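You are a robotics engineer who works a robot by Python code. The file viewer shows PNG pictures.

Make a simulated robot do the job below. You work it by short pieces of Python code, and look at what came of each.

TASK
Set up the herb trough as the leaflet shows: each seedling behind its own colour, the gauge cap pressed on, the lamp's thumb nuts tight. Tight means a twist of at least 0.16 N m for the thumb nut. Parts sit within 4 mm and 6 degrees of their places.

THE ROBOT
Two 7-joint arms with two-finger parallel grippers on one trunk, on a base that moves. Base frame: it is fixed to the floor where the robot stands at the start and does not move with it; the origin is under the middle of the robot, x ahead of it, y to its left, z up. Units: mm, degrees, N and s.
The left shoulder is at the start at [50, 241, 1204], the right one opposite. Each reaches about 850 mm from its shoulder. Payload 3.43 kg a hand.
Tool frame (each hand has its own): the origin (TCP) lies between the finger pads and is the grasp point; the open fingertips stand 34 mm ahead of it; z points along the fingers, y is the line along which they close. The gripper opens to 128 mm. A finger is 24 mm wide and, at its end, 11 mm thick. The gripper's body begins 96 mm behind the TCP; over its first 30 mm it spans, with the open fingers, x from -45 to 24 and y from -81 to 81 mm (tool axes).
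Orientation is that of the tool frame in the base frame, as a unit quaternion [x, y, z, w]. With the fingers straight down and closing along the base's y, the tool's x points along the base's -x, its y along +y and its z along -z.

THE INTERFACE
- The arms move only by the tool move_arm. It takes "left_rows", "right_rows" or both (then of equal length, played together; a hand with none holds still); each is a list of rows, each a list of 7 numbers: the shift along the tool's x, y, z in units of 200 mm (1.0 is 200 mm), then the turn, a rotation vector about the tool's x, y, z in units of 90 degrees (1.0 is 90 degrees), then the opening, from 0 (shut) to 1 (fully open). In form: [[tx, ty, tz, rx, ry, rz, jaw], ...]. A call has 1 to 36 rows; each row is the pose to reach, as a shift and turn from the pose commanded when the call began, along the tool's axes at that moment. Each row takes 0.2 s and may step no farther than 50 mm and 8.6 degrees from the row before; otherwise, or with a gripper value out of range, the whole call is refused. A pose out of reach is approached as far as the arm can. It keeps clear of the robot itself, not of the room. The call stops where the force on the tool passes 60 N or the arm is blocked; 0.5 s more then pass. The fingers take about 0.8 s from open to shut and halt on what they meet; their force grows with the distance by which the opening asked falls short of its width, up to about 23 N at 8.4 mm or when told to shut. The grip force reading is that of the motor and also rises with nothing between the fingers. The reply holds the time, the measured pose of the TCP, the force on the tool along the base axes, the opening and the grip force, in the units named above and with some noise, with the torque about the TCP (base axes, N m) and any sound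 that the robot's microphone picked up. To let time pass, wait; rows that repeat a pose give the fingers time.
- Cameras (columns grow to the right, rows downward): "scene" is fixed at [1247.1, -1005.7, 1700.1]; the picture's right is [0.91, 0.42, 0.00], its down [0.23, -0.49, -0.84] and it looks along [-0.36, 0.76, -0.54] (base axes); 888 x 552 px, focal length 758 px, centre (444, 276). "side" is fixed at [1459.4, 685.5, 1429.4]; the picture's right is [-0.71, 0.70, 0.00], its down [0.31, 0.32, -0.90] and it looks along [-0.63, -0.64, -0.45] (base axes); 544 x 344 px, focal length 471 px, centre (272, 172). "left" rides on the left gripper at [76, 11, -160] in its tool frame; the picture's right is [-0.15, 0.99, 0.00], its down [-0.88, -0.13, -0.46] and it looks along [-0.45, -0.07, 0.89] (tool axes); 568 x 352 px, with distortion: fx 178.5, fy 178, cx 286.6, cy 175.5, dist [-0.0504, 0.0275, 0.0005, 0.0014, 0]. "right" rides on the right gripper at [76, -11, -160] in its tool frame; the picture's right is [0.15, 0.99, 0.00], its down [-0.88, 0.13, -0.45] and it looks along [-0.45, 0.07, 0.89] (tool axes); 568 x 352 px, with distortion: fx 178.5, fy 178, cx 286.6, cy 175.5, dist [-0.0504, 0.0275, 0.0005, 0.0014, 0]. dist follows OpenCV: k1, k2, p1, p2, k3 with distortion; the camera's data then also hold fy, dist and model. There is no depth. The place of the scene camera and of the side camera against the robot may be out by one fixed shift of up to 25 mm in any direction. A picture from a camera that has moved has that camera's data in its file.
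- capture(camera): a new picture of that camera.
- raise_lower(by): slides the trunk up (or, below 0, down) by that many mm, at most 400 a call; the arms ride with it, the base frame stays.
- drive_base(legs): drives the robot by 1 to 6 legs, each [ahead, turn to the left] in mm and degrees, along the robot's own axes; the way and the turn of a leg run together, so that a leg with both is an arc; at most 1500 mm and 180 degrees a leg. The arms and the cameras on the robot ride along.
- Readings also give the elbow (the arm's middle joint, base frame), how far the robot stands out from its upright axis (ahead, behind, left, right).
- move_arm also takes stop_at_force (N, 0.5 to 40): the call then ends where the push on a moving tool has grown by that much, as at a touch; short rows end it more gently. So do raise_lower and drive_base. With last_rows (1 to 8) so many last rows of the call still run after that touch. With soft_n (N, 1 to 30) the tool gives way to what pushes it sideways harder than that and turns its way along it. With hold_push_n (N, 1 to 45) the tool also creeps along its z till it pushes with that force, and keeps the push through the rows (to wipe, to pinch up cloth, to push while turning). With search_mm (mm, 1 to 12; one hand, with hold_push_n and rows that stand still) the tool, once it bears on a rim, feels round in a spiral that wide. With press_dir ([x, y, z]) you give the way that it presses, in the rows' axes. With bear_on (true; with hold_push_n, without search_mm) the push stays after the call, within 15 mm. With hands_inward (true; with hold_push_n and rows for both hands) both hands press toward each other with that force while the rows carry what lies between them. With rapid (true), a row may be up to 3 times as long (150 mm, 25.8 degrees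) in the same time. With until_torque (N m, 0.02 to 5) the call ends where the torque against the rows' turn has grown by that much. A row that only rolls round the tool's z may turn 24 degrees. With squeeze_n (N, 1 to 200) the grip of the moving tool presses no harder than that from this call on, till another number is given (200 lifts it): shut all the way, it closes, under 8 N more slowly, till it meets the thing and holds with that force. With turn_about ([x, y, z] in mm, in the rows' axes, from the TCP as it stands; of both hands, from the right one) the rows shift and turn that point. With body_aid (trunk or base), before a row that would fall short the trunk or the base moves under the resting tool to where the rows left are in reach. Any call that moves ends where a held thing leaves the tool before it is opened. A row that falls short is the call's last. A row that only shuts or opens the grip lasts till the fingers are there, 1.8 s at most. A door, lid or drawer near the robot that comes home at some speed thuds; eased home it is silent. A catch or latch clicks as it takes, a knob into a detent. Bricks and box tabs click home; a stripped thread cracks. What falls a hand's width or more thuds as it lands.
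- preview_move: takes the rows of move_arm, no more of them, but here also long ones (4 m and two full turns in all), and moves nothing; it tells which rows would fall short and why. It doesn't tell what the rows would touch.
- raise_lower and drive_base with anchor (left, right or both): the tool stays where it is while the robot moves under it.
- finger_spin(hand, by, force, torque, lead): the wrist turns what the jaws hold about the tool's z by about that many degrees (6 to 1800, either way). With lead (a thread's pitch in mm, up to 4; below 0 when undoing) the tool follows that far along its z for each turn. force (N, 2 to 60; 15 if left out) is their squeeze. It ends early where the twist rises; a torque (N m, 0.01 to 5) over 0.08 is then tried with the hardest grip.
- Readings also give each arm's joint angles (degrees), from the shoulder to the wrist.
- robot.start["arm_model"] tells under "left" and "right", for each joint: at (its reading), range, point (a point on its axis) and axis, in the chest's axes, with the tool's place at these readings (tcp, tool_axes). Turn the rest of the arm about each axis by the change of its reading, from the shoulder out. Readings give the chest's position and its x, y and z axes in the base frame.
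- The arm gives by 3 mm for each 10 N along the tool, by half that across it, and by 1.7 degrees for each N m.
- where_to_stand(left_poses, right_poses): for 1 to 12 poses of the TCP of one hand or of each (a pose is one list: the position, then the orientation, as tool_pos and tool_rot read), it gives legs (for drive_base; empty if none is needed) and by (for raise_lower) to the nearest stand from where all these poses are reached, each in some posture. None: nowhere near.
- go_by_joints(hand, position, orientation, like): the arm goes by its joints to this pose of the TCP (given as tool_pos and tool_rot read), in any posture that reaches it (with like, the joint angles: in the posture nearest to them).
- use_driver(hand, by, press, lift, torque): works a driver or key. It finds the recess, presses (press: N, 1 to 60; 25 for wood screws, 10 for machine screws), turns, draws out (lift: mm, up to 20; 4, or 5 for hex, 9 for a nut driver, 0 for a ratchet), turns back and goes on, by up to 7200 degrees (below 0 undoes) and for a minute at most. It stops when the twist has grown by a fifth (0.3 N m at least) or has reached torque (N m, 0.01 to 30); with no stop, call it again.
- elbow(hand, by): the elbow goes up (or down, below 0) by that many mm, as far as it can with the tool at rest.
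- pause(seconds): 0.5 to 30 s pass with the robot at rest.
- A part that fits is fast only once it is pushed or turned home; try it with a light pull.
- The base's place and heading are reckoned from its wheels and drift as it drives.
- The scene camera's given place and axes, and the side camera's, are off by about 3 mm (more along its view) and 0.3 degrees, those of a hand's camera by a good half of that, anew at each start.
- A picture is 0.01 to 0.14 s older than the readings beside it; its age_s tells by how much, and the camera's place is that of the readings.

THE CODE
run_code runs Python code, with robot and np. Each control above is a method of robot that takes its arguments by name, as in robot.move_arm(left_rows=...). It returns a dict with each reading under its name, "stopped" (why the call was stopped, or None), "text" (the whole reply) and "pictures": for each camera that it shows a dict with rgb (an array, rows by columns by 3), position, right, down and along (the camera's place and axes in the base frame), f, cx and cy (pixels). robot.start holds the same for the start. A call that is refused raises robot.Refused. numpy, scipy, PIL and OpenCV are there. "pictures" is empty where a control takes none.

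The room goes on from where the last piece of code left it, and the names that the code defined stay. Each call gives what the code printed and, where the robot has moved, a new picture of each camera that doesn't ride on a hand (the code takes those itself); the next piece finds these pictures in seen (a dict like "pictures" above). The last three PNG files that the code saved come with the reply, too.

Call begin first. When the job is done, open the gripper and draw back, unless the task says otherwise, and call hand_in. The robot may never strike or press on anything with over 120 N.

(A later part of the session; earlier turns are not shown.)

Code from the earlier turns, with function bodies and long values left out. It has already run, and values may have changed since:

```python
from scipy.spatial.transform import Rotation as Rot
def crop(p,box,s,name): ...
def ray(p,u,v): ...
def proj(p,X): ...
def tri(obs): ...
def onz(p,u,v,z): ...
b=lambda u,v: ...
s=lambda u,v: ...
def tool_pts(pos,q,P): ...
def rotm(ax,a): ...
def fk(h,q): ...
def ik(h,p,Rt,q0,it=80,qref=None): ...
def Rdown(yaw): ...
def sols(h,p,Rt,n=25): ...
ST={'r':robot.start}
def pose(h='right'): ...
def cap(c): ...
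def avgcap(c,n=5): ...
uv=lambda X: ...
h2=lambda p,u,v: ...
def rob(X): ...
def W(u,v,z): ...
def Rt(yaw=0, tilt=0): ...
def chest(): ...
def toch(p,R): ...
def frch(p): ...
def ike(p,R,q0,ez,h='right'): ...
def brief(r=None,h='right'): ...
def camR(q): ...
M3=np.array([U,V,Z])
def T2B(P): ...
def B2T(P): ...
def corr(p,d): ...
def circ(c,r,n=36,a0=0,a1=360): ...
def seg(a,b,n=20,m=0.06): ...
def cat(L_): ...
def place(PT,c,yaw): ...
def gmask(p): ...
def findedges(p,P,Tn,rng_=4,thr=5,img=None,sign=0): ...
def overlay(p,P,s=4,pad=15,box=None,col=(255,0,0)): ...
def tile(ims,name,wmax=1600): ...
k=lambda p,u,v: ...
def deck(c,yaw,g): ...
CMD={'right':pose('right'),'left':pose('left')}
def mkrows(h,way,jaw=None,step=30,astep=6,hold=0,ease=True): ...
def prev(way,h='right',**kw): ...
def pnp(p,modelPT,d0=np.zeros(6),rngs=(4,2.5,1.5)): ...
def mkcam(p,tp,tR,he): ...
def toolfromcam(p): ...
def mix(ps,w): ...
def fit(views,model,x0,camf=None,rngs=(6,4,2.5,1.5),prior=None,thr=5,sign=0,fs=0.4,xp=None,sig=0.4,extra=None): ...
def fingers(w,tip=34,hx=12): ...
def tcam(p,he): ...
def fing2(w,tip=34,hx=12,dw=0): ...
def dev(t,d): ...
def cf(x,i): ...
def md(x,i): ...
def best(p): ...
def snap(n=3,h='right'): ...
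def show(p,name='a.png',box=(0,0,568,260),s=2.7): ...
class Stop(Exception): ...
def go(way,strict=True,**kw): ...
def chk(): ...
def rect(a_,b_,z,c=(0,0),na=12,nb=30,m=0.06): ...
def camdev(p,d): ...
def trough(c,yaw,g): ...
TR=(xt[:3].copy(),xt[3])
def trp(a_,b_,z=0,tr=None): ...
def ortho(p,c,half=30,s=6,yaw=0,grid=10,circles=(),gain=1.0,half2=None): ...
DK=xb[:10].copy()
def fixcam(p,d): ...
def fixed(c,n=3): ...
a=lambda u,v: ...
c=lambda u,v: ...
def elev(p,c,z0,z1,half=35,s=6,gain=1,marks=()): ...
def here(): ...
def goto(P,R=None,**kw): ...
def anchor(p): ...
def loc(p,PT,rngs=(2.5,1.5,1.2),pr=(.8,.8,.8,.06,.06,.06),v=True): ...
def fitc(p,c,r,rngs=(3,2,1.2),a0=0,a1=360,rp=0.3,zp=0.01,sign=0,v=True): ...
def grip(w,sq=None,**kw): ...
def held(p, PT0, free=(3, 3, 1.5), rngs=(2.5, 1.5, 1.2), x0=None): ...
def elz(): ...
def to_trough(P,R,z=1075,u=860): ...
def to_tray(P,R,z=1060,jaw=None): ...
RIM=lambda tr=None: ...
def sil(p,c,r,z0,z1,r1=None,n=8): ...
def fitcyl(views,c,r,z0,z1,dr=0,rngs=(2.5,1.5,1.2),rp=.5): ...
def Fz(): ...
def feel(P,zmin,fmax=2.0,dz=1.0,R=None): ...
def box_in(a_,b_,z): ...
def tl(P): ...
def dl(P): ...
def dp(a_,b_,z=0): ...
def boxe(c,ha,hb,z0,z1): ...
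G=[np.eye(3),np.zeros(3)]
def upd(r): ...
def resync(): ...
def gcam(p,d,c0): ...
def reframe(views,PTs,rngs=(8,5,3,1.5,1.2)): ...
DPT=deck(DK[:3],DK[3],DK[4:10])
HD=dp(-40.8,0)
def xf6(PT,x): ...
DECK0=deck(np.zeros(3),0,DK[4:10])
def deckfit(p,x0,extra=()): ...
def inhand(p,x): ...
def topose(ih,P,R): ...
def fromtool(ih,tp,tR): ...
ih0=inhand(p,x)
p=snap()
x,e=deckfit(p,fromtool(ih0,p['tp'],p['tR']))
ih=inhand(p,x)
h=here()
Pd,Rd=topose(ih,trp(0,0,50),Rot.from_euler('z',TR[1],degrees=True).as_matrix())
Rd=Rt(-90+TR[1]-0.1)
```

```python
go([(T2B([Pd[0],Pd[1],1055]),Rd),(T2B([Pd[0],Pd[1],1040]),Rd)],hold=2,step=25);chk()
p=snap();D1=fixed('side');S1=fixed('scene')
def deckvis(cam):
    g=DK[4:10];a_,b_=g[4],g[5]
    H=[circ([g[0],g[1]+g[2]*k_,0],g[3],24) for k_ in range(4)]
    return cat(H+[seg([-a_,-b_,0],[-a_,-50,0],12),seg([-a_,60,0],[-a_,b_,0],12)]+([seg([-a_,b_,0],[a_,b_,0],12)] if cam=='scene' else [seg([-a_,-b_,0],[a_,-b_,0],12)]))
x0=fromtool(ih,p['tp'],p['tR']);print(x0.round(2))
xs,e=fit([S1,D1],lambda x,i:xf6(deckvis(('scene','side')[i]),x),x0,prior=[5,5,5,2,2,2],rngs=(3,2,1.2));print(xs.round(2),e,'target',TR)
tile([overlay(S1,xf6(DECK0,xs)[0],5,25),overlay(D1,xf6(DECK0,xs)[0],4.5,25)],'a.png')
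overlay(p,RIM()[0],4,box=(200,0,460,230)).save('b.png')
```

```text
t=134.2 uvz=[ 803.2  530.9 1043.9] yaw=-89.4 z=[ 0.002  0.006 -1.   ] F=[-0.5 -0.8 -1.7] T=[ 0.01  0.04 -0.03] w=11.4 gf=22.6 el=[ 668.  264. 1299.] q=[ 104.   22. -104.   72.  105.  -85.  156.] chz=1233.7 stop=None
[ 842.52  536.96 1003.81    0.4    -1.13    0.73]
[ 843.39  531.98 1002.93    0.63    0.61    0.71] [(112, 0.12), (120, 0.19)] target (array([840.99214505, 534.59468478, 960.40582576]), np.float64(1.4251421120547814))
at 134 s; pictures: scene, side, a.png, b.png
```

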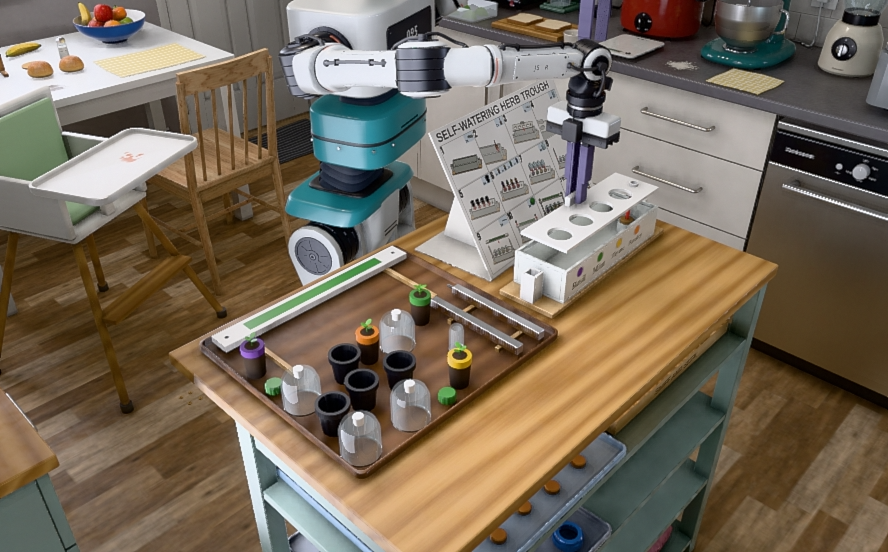

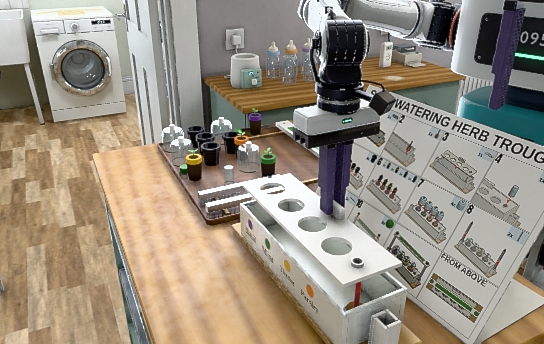

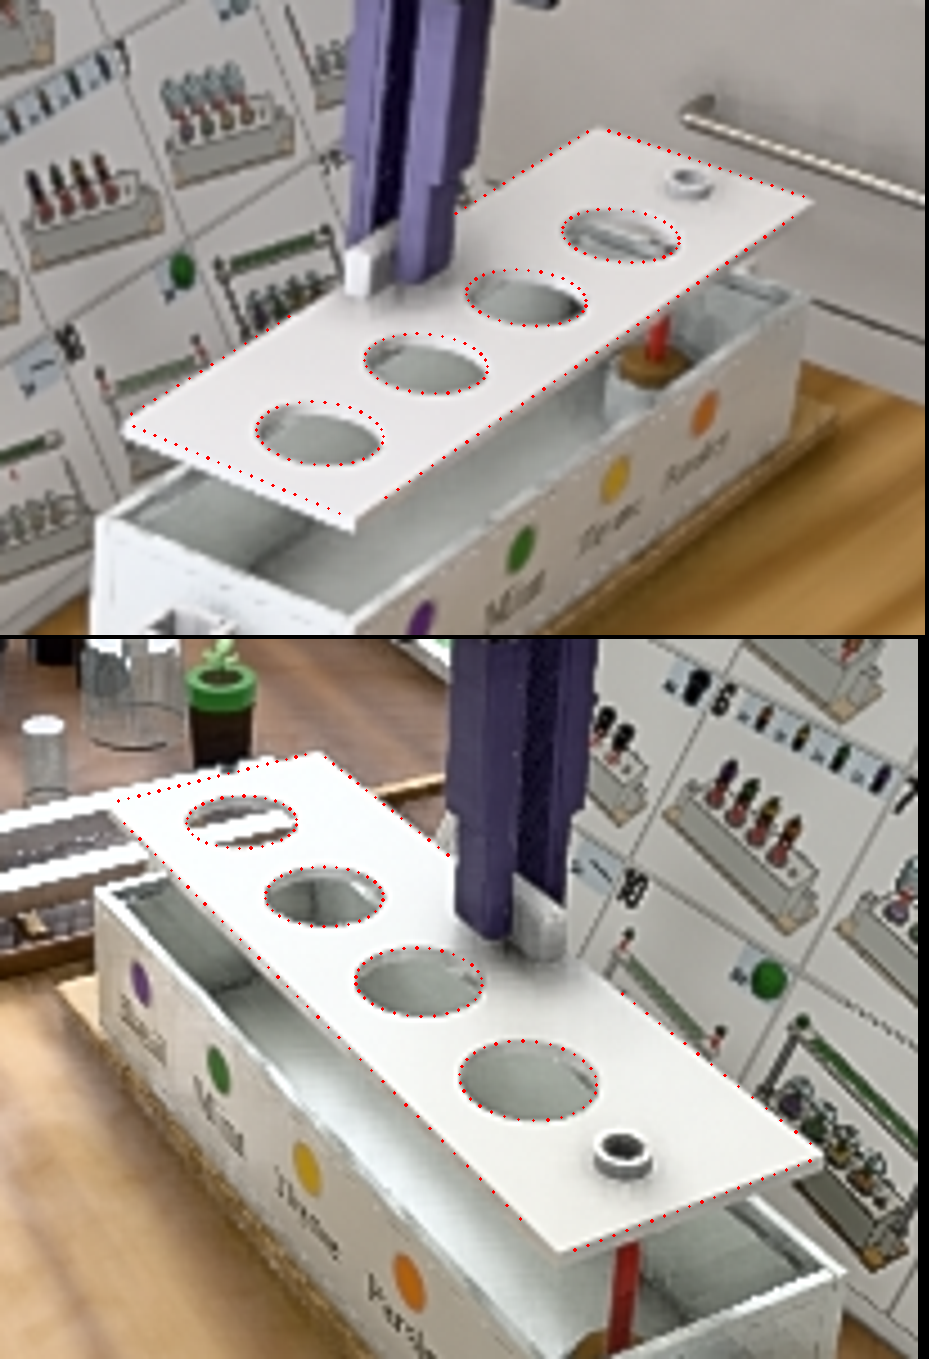

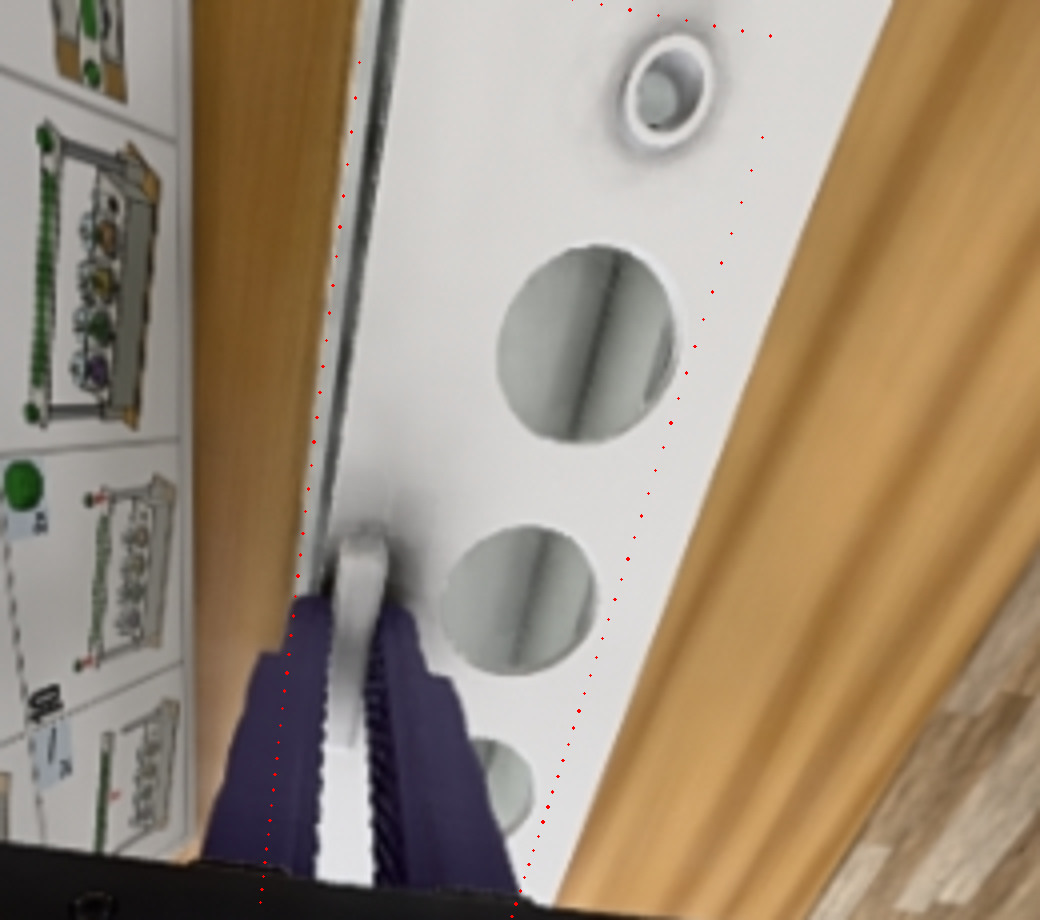

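```python
raw=p['raw'];print(B2T(raw['tool'][0]),B2T(toolfromcam(raw)[0]),B2T(raw['cmd'][0]),B2T(p['tp']))
for R_ in(raw['tool'][1],toolfromcam(raw)[1],raw['cmd'][1]): print(np.degrees(B2T(Rot.from_matrix(R_@Rt(-90).T).as_rotvec())).round(2))
r=robot.capture(camera='right');q=r['pictures']['right'];tR=Rot.from_quat(r['right_tool_rot']).as_matrix();print(tR.T@(q['position']-np.array(r['right_tool_pos'])),tR.T@q['along'],tR.T@q['right'])
r=robot.capture(camera='left');q=r['pictures']['left'];tR=Rot.from_quat(r['left_tool_rot']).as_matrix();print(tR.T@(q['position']-np.array(r['left_tool_pos'])),tR.T@q['along'],tR.T@q['right'])
print(r['text']);print(r['pictures'].keys(),G)
```

```text
[ 803.23751415  530.93024434 1043.93078858] [ 801.95463077  538.95472393 1043.02917348] [ 801.81160601  532.74958132 1040.        ] [ 802.53775957  535.30723321 1043.43899853]
[ 0.34 -0.11  0.63]
[ 0.44 -0.02  1.39]
[0.   0.   1.33]
Traceback (most recent call last):
  File "code45", line 4, in <module>
    r=robot.capture(camera='right');q=r['pictures']['right'];tR=Rot.from_quat(r['right_tool_rot']).as_matrix();print(tR.T@(q['position']-np.array(r['right_tool_pos'])),tR.T@q['along'],tR.T@q['right'])
                                                                              ~^^^^^^^^^^^^^^^^^^
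KeyError: 'right_tool_rot'
at 134 s; pictures: none, as the robot has not moved
```

```python
def upd(r):
    if r.get('_g'): r=r['_raw']
    raw=r;r=dict(r);r['_g']=True;r['_raw']=raw;R,t=G
    pics={}
    for c_,p in (r.get('pictures') or {}).items():
        p=dict(p)
        if c_ in('left','right'):
            p['position']=R@p['position']+t
            for k_ in('right','down','along'): p[k_]=R@p[k_]
        pics[c_]=p
    r['pictures']=pics
    if 'right_tool_pos' not in r: return r
    for h in('left','right'):
        for k_ in('_tool_pos','_elbow'): r[h+k_]=R@np.array(r[h+k_])+t
        for k_ in('_ft_force','_torque'): r[h+k_]=R@np.array(r[h+k_])
        r[h+'_tool_rot']=Rot.from_matrix(R@Rot.from_quat(r[h+'_tool_rot']).as_matrix()).as_quat()
    r['chest position']=(R@np.array(r['chest position'])+t).round(1)
    x,y,hd=r['robot x, y, heading'];P=R@np.array([x,y,0])+t;r['robot x, y, heading']=[P[0],P[1],hd+np.degrees(np.arctan2(R[1,0],R[0,0]))]
    ST['r']=r;return r
def reframe(views,PTs,rngs=(8,5,3,1.5,1.2)):
    c0=T2B([700,200,0])
    d,e=fit(views,lambda x,i:PTs[i],np.zeros(4),camf=lambda x,i:gcam(views[i],x,c0)[0],prior=[10,10,1,1.5],rngs=rngs,sig=0.6)
    print('reframe',d.round(2),e);_,Rz,t=gcam(views[0],d,c0)
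    G[0],G[1]=Rz@G[0],Rz@G[1]+t
    for h in CMD: CMD[h]=(Rz@CMD[h][0]+t,Rz@CMD[h][1])
    upd(ST['r']);return [gcam(v_,d,c0)[0] for v_ in views]
upd(robot.pause(seconds=0.5));brief()
def deckmeas(x0,name='a.png'):
    global D1,S1
    D1=fixed('side');S1=fixed('scene')
    xs,e=fit([S1,D1],lambda x,i:xf6(deckvis(('scene','side')[i]),x),x0,prior=[5,5,5,2,2,2],rngs=(3,2,1.2))
    g=xf6((np.array([[8,133.8,0.]]),np.zeros((1,3))),xs)[0][0]
    print('deck',xs.round(2),e,'gauge',g.round(1));return xs
def shift_obj(xs,target,dz_only=False,**kw):
    # move the hand so that the held object goes from pose xs to pose target
    dR=Rot.from_rotvec(np.radians(target[3:])).as_matrix()@Rot.from_rotvec(np.radians(xs[3:])).as_matrix().T
    P=np.array(target[:3])+dR@(here()-xs[:3]);R=M3.T@dR@M3@CMD['right'][1]
    return goto(P,R,**kw)
xs=deckmeas(xs)
tg=np.r_[TR[0][:2]+[-0.3,0],988,0,0,TR[1]]
shift_obj(xs,tg,hold=3);xs=deckmeas(tg)
p=snap();print(B2T(p['tp']),B2T(p['raw']['tool'][0]),B2T(toolfromcam(p['raw'])[0]));show(p,'b.png',(250,0,450,160),6)
tile([overlay(S1,xf6(DECK0,xs)[0],5,25),overlay(D1,xf6(DECK0,xs)[0],4.5,25)],'a.png')
```

```text
t=134.7 uvz=[ 803.3  531.  1044.2] yaw=-89.4 z=[ 0.002  0.006 -1.   ] F=[ 0.1  0.3 -1.1] T=[ 0.    0.05 -0.02] w=11.4 gf=23.4 el=[ 668.  264. 1299.] q=[ 104.   22. -104.   72.  105.  -85.  156.] chz=1233.7 stop=None
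deck [ 843.51  532.04 1003.34    0.62    0.65    0.71] [(112, 0.11), (120, 0.18)] gauge [ 849.9  665.9 1004.7]
t=135.6 uvz=[ 801.8  534.1 1026.1] yaw=-88.4 z=[ 0.014 -0.005 -1.   ] F=[-0.7 -0.1 -2.9] T=[-0.02  0.07  0.03] w=11.4 gf=23.7 el=[ 668.  266. 1290.] q=[ 102.   21. -105.   73.  104.  -84.  156.] chz=1233.7 stop=None
deck [841.41 535.39 987.72  -0.14  -0.08   1.79] [(111, 0.14), (131, 0.14)] gauge [845.2 669.4 987.4]
[ 801.95921238  535.2781699  1026.22400428] [ 801.84451924  534.05747398 1026.13078858] [ 802.05479     536.2954165  1026.30168402]
at 136 s; pictures: scene, side, b.png, a.png
```

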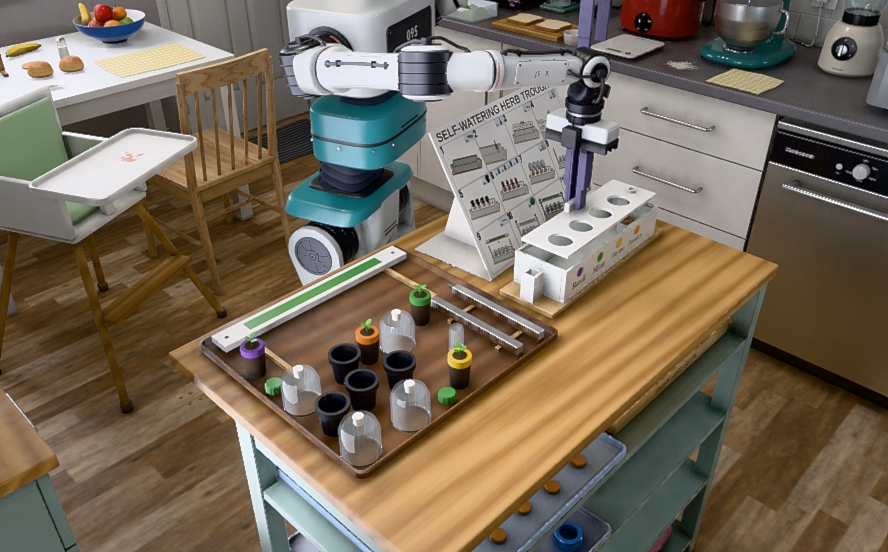

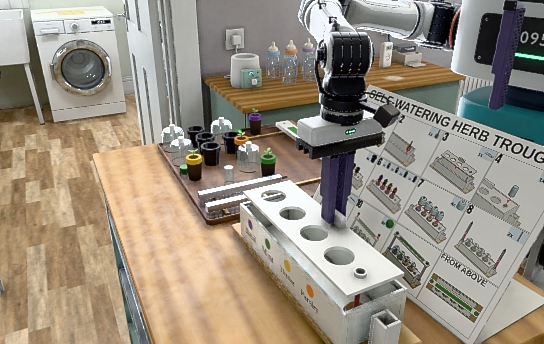

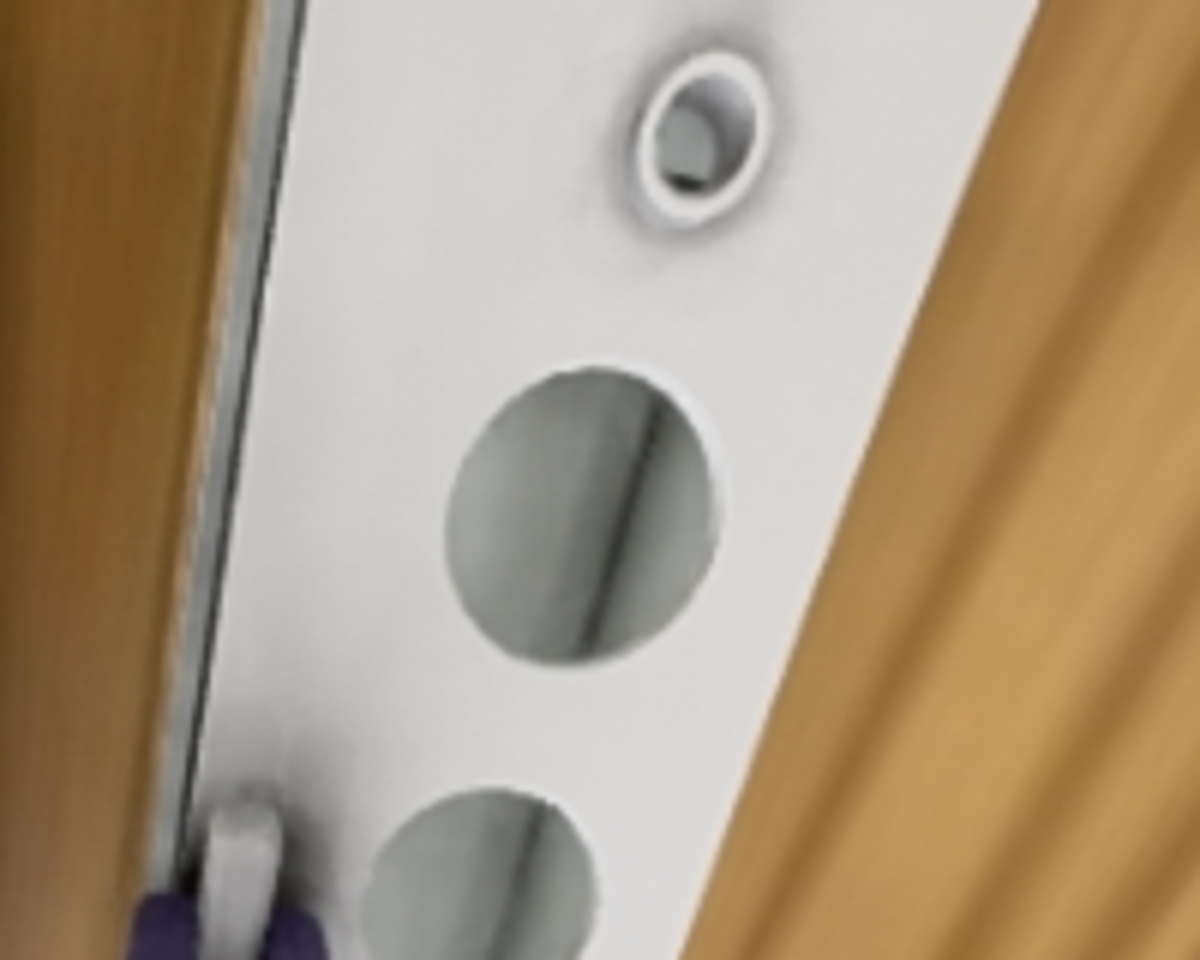

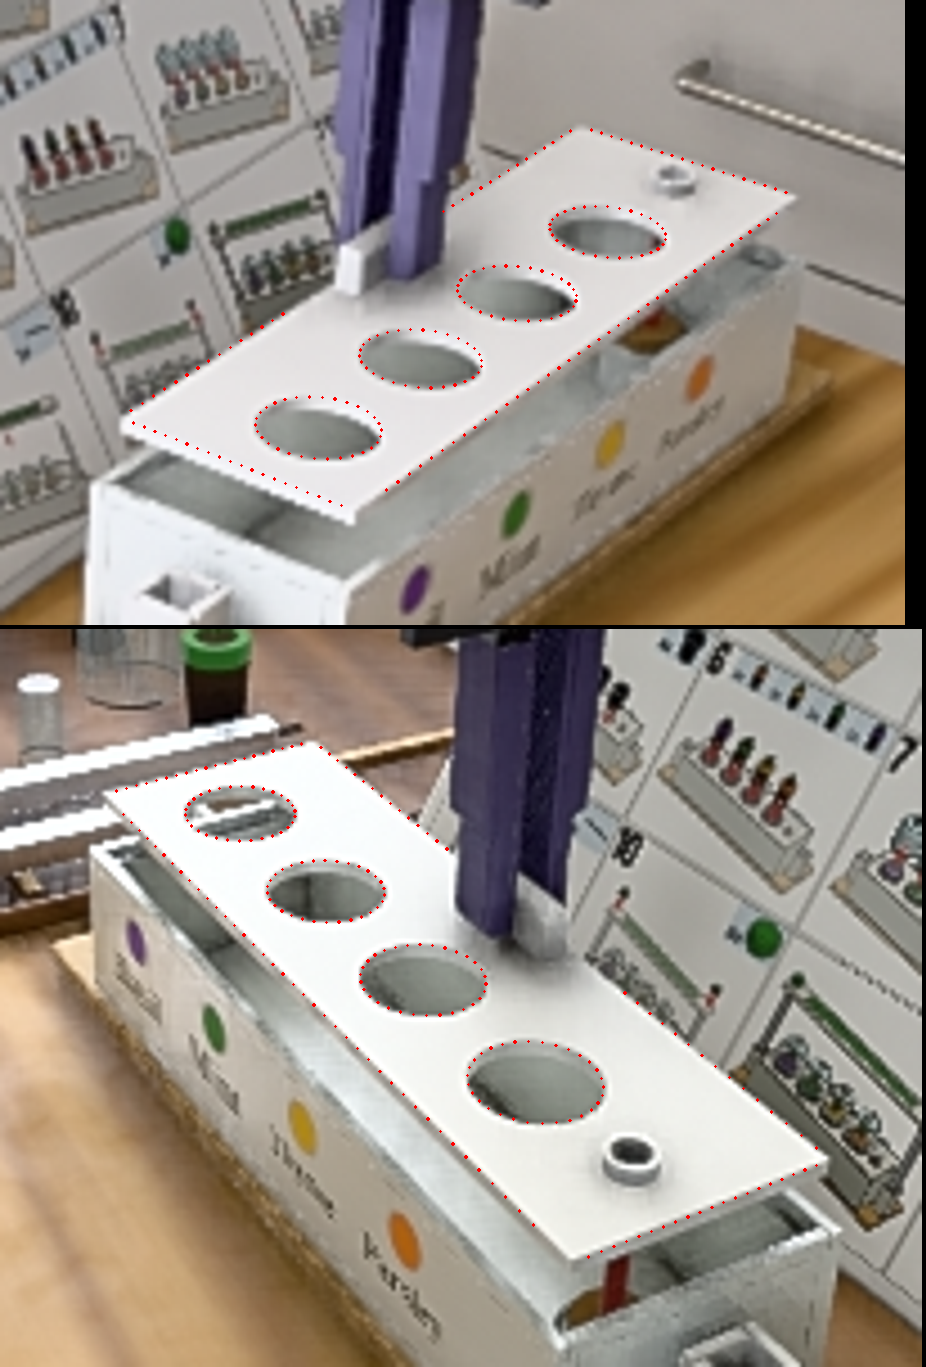

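```python
tg=np.r_[TR[0][:2],969,xs[3],xs[4],TR[1]]
shift_obj(xs,tg,hold=3,step=3,ease=False,stop_at_force=3);xs=deckmeas(tg)
p=snap();show(p,'b.png',(250,0,450,160),6)
tile([overlay(S1,xf6(DECK0,xs)[0],5,25),overlay(D1,xf6(DECK0,xs)[0],4.5,25)],'a.png')
```

```text
t=137.8 uvz=[ 802.2  534.9 1009.2] yaw=-88.8 z=[ 0.011 -0.008 -1.   ] F=[-0.3  0.7 -0.9] T=[ 0.03  0.07 -0.01] w=11.4 gf=22.9 el=[ 670.  267. 1280.] q=[ 101.   21. -105.   73.  102.  -82.  157.] chz=1233.7 stop=None
deck [841.09 534.55 969.25  -0.09  -0.04   1.16] [(109, 0.12), (130, 0.15)] gauge [846.4 668.5 969. ]
at 138 s; pictures: scene, side, b.png, a.png
```

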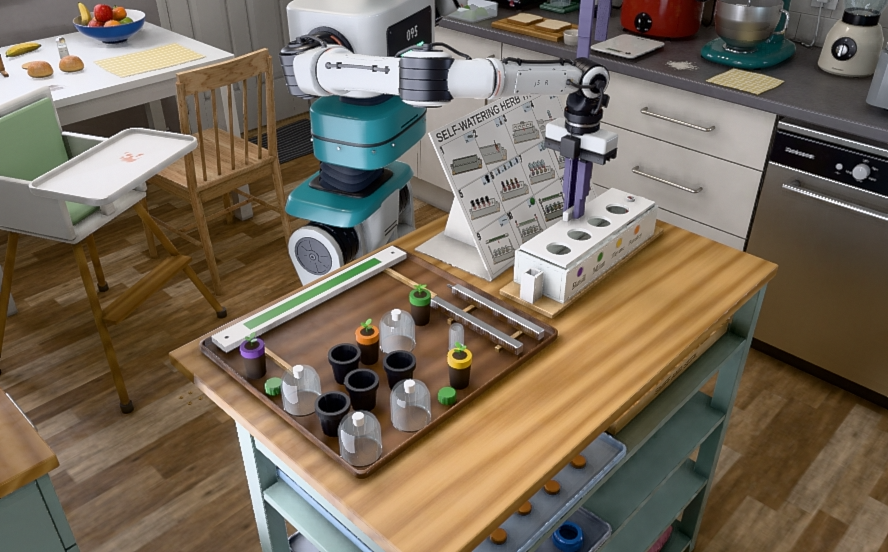

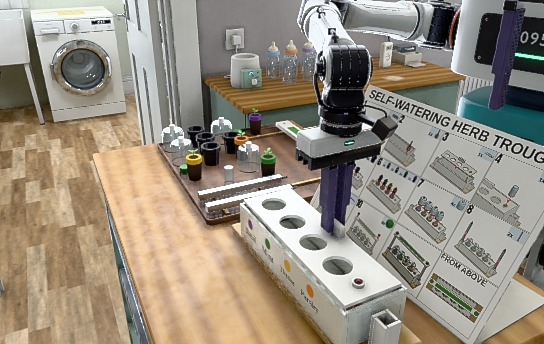

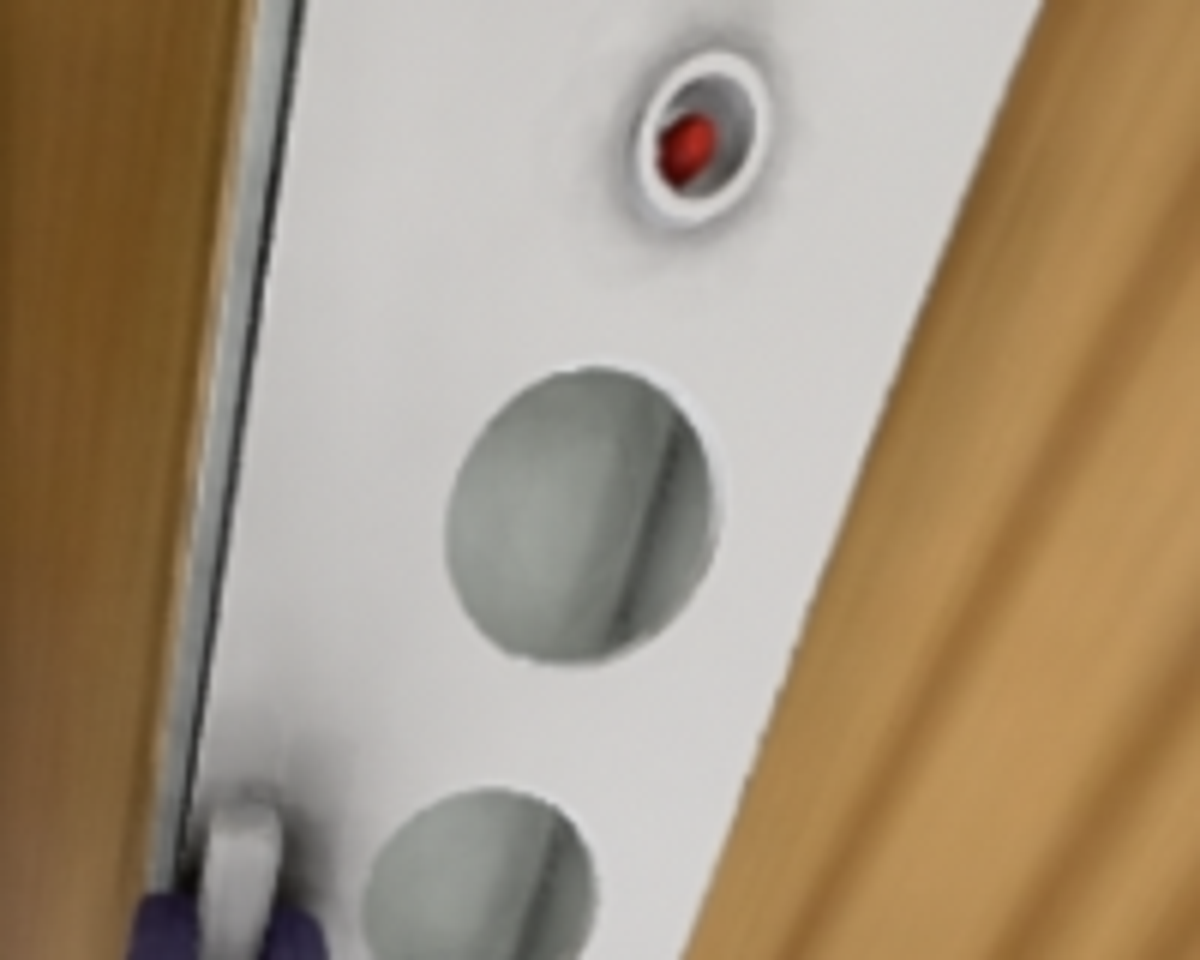

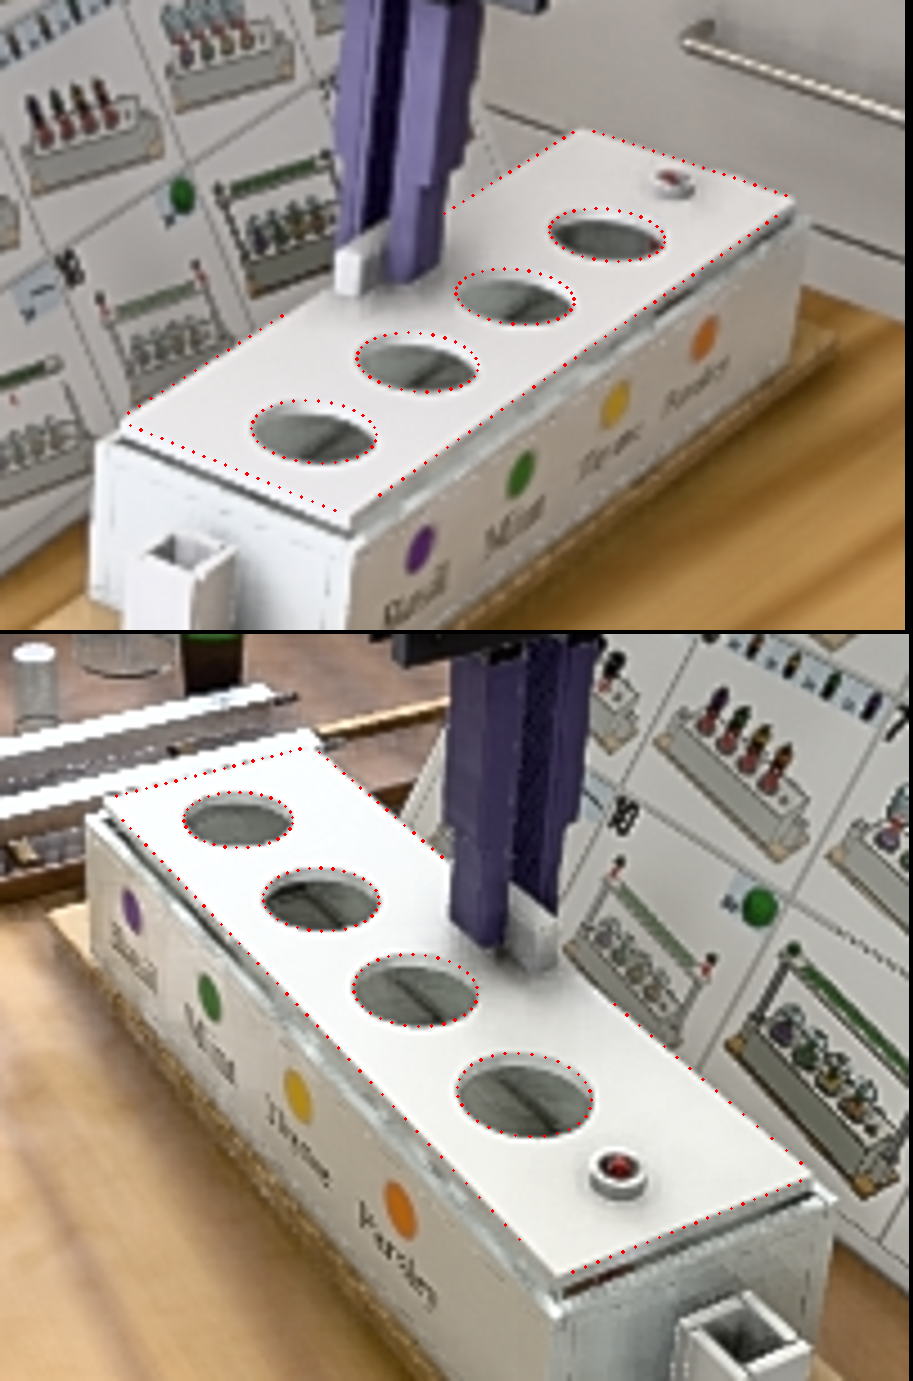

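```python
tg=np.r_[TR[0][:2],953,xs[3],xs[4],xs[5]+0.12]
shift_obj(xs,tg,step=1.5,ease=False,stop_at_force=5);xs=deckmeas(np.r_[tg[:2],960,tg[3:]])
p=snap();show(p,'b.png',(250,0,450,160),6)
tile([overlay(S1,xf6(DECK0,xs)[0],5,25),overlay(D1,xf6(DECK0,xs)[0],4.5,25)],'a.png')
```

```text
t=140.1 uvz=[ 801.9  534.4 1000. ] yaw=-88.8 z=[ 0.011 -0.008 -1.   ] F=[ 0.1 -0.5 -1.8] T=[-0.03  0.11  0.06] w=11.4 gf=23.4 el=[ 670.  271. 1279.] q=[ 101.   21. -107.   73.  103.  -81.  157.] chz=1232.7 stop=stopped in row 9 (right hand): the force on the tool changed by as much as was asked; the commanded pose now lies on the row's line, as far along as the tool got
   > stopped in row 9 (right hand): the force on the tool changed by as much as was asked; the commanded pose now lies on the row's line, as far along as the tool got
deck [841.33 535.05 961.39  -0.25   2.77   1.13] [(110, 0.25), (122, 0.23)] gauge [846.7 669.  960.5]
at 140 s; pictures: scene, side, b.png, a.png
```

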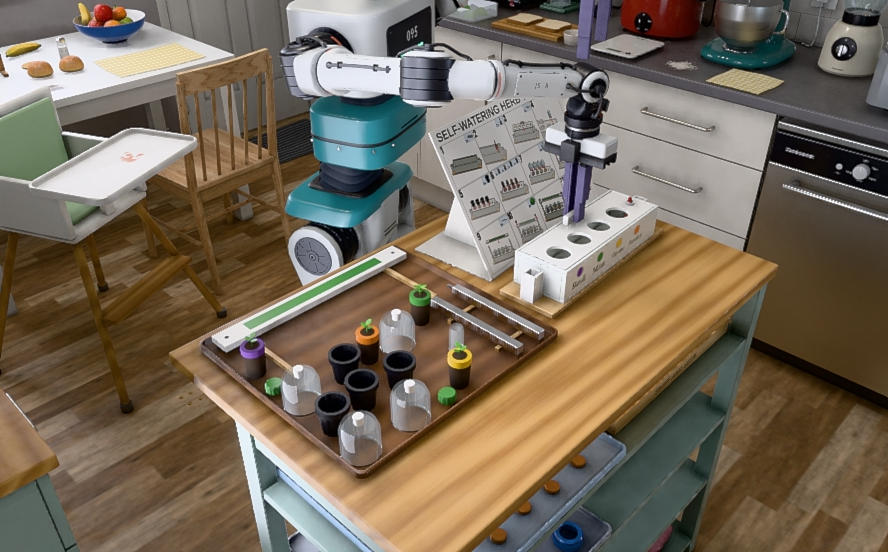

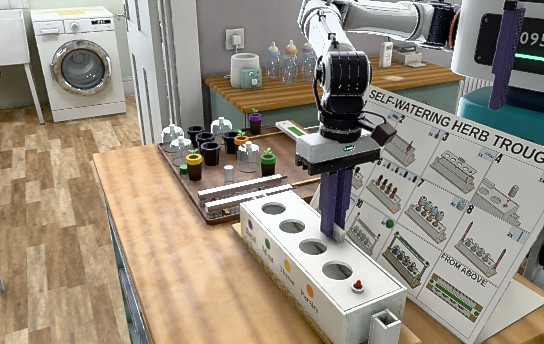

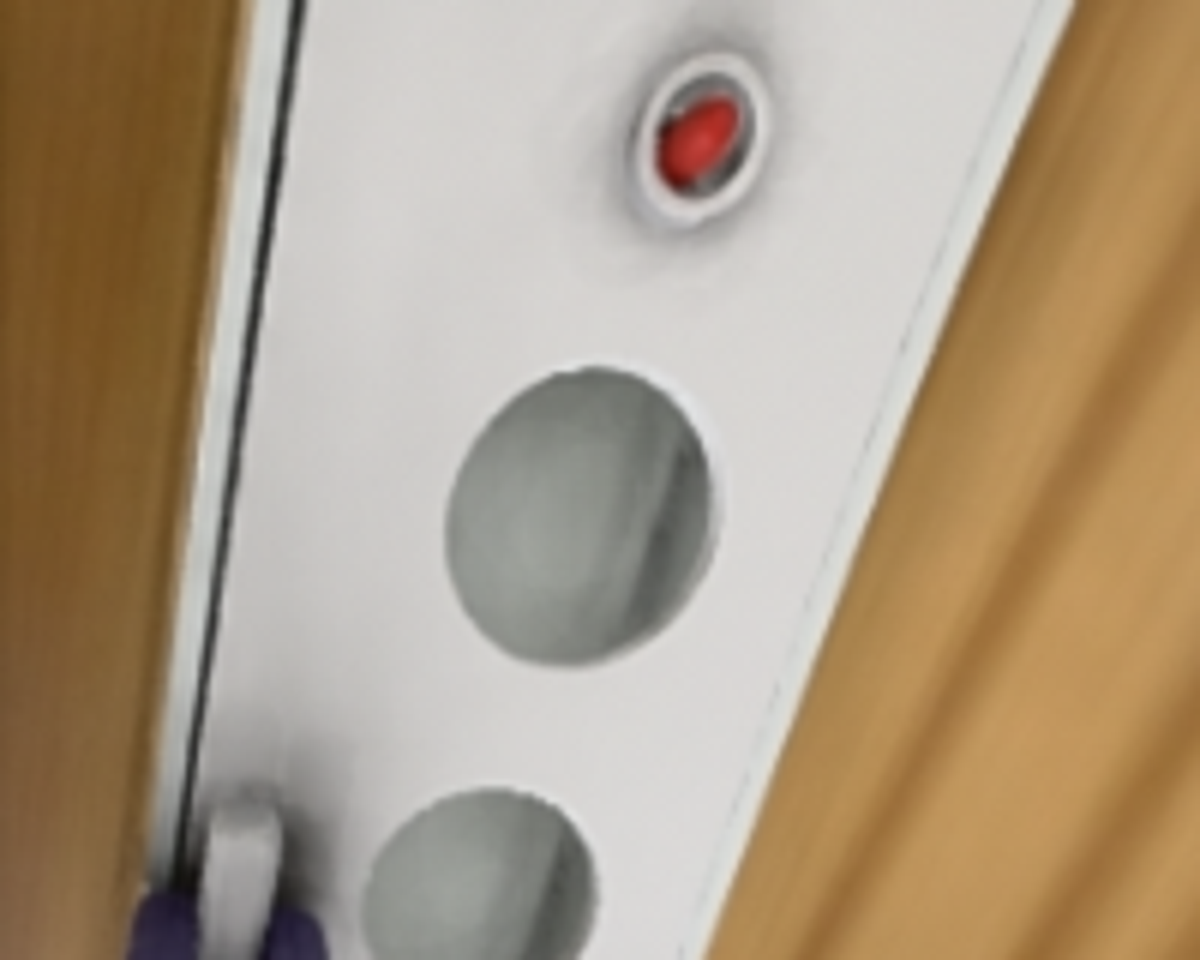

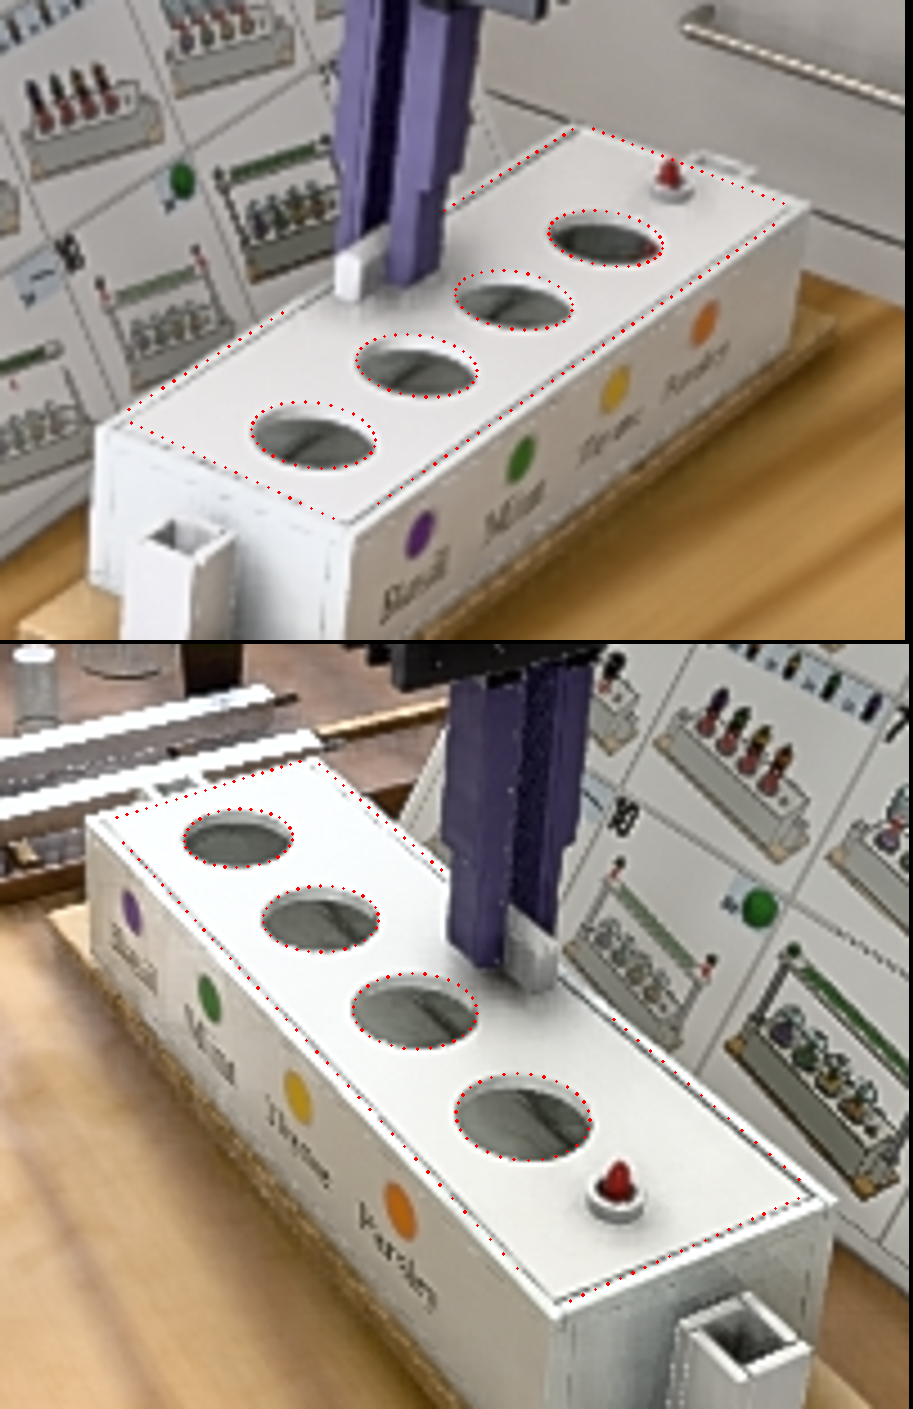

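```python
grip(26)
h=here();goto([h[0],h[1],1060],step=15)
goto([870,420,1070],Rt(0),jaw=1.0,astep=7.5)
goto([800,130,1080],Rt(0))
r=upd(robot.drive_base(legs=[[0,26.5]]));brief(r);print(r['robot x, y, heading'],uv(r['chest position']));resync()
show(snap())
```

```text
t=141.8 uvz=[801.9 534.4 999.5] yaw=-88.8 z=[ 0.011 -0.008 -1.   ] F=[-0.7  0.7 -0.6] T=[ 0.03 -0.   -0.02] w=25.6 gf=0.1 el=[ 670.  270. 1281.] q=[ 101.   21. -107.   73.  103.  -81.  157.] chz=1232.8 stop=None
t=143.3 uvz=[ 802.1  533.  1059.8] yaw=-88.8 z=[ 0.011 -0.005 -1.   ] F=[-0.4 -0.8  0.4] T=[-0.01 -0.    0.04] w=25.6 gf=0.1 el=[ 667.  264. 1307.] q=[ 105.   21. -104.   71.  106.  -87.  156.] chz=1232.8 stop=None
t=146.6 uvz=[ 869.8  418.8 1068.8] yaw=-0.1 z=[-0.004  0.001 -1.   ] F=[-0.5  1.2  0.5] T=[-0.03  0.04  0.01] w=127.8 gf=0.0 el=[ 666.  203. 1291.] q=[ 103.   33. -100.   65.  102.  -92.   50.] chz=1233.6 stop=None
t=149.3 uvz=[ 799.9  131.  1079.7] yaw=-0.1 z=[-0.003  0.004 -1.   ] F=[ 1.2  0.7 -0.3] T=[ 0.02 -0.   -0.03] w=127.8 gf=0.0 el=[ 534.    1. 1260.] q=[ 109.   78.  -98.   88.   94. -101.   29.] chz=1232.1 stop=None
t=151.1 uvz=[ 896.2  414.8 1078.7] yaw=26.6 z=[-0.001  0.002 -1.   ] F=[-0.1 -0.  -0.6] T=[ 0.   -0.01  0.02] w=127.8 gf=0.1 el=[ 714.  184. 1258.] q=[ 109.   78.  -98.   88.   94. -101.   29.] chz=1232.1 stop=None
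[np.float64(377.0289707977155), np.float64(377.8679390130052), np.float64(26.600293333811553)] [ 239.2  474.5 1232.1]
at 151 s; pictures: scene, side, a.png
```

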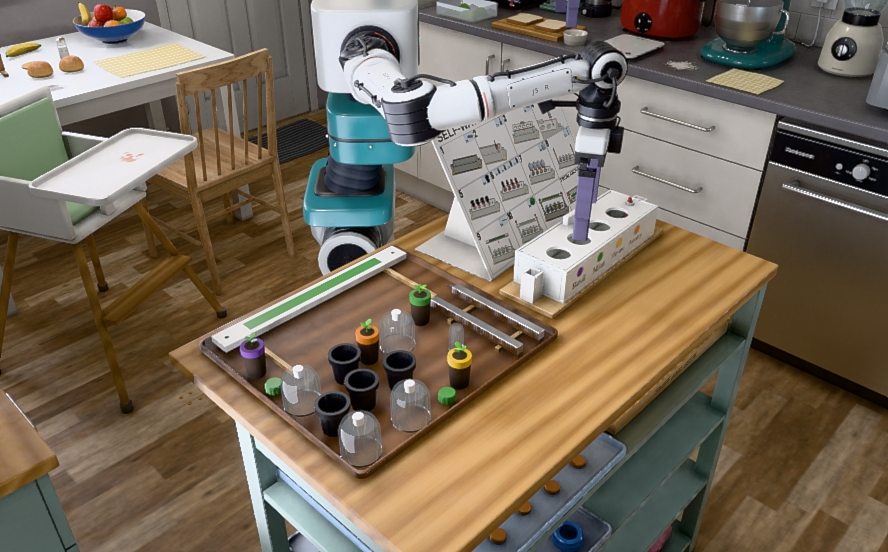

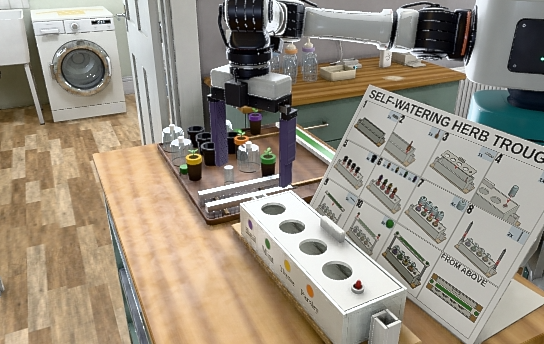

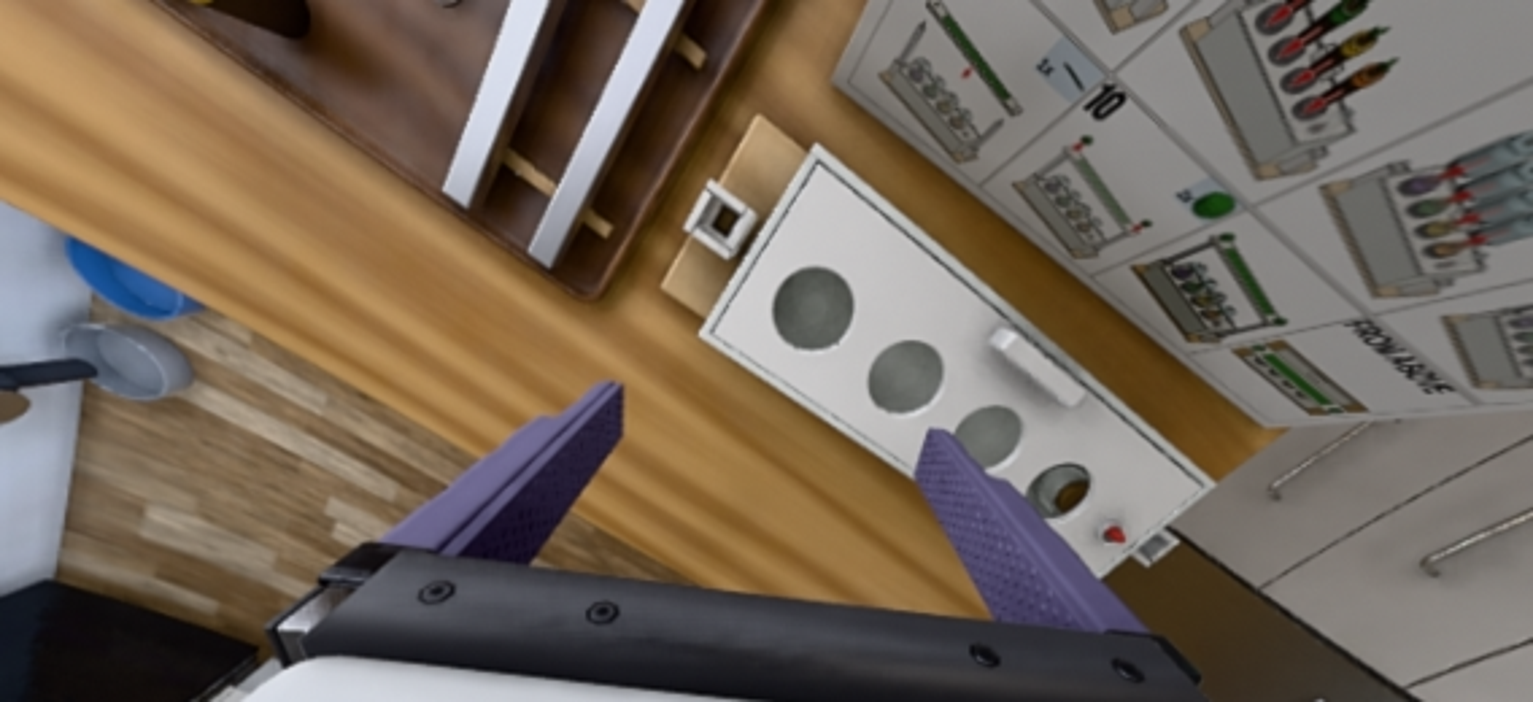

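```python
TPT=lambda:place(cat([rect(56.3,166.7,0,na=14,nb=40),rect(14.2,14.2,-11,(0,188),4,4,.2),rect(14.2,14.2,-11,(0,-188),4,4,.2)]),*TR)
V1=[snap()];V1=reframe(V1,[TPT()])
to_trough([870,480,1050],Rt(0));V1.append(snap())
to_trough([870,590,1035],Rt(0));V1.append(snap())
goto([880,670,1030],Rt(0),hold=1);chk();V1.append(snap())
goto([846,700,1030],Rt(90),hold=1,astep=7.5);chk();V1.append(snap())
V1=reframe(V1,[TPT()]*5,rngs=(3,2,1.5))
V1=[loc(p,TPT()) for p in V1]
def holes(x): return place(cat([circ([7.87,-120.44+68*i,0],x[4],30) for i in range(4)]),x[:3],x[3])
xh,e=fit(V1,lambda x,i:holes(x),np.r_[TR[0],TR[1],22.4],rngs=(2,1.2));print(xh.round(2),e)
g=place((np.array([[8,133.7,6.]]),np.zeros((1,3))),xh[:3],xh[3])[0][0];print(g)
D1=fixed('side');S1=fixed('scene')
tile([ortho(q,g,16,11,0,5,circles=(6,9)) for q in V1[2:]]+[elev(q,g,950,982,16,11) for q in(S1,D1)],'a.png',1100)
```

```text
reframe [ 2.12  2.62 -0.56  0.67] [(108, 0.08)]
t=154.4 uvz=[ 868.5  478.6 1051.1] yaw=0.3 z=[-0.002 -0.    -1.   ] F=[ 0.2 -0.8  0.3] T=[-0.02 -0.01 -0.02] w=127.8 gf=0.0 el=[ 732.  213. 1256.] q=[103.  72. -97.  92.  95. -96.  66.] chz=1231.6 stop=None
t=158.9 uvz=[ 870.   589.1 1036.8] yaw=0.3 z=[-0.002  0.002 -1.   ] F=[ 0.  -0.7 -0.2] T=[ 0.01 -0.03 -0.01] w=127.8 gf=0.0 el=[ 746.  318. 1309.] q=[ 114.   50. -121.   79.  107.  -82.   69.] chz=1231.6 stop=None
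t=160.4 uvz=[ 878.1  668.9 1031. ] yaw=0.3 z=[-0.002 -0.    -1.   ] F=[ 0.2 -0.2 -0.3] T=[-0.01 -0.03  0.  ] w=127.8 gf=0.1 el=[ 743.  405. 1300.] q=[ 108.   35. -119.   61.  112.  -82.   66.] chz=1229.8 stop=None
t=163.5 uvz=[ 845.3  699.7 1031.6] yaw=90.3 z=[-0.001 -0.002 -1.   ] F=[-0.6  0.3  0.2] T=[-0.02 -0.01  0.  ] w=127.8 gf=0.1 el=[ 740.  418. 1292.] q=[ 105.   33. -111.   63.  107.  -84.  -18.] chz=1231.7 stop=None
reframe [0.16 0.98 0.76 0.03] [(109, 0.16), (119, 0.27), (125, 0.21), (120, 0.12), (63, 0.2)]
loc [-0.03 -0.94 -0.69 -0.03 -0.   -0.01] [(110, 0.09)]
loc [ 0.37 -0.28  0.25  0.01  0.   -0.01] [(121, 0.11)]
loc [-0.18  0.14 -0.29  0.01  0.   -0.01] [(118, 0.12)]
loc [-0.07  0.08  0.07  0.01  0.    0.02] [(118, 0.09)]
loc [-0.02  0.53  0.47  0.    0.    0.02] [(62, 0.07)]
[841.72 535.07 960.73   1.28  22.77] [(75, 0.12), (101, 0.15), (117, 0.14), (119, 0.16), (43, 0.24)]
[846.74006282 668.91757838 966.72606658]
at 163 s; pictures: scene, side, a.png
```

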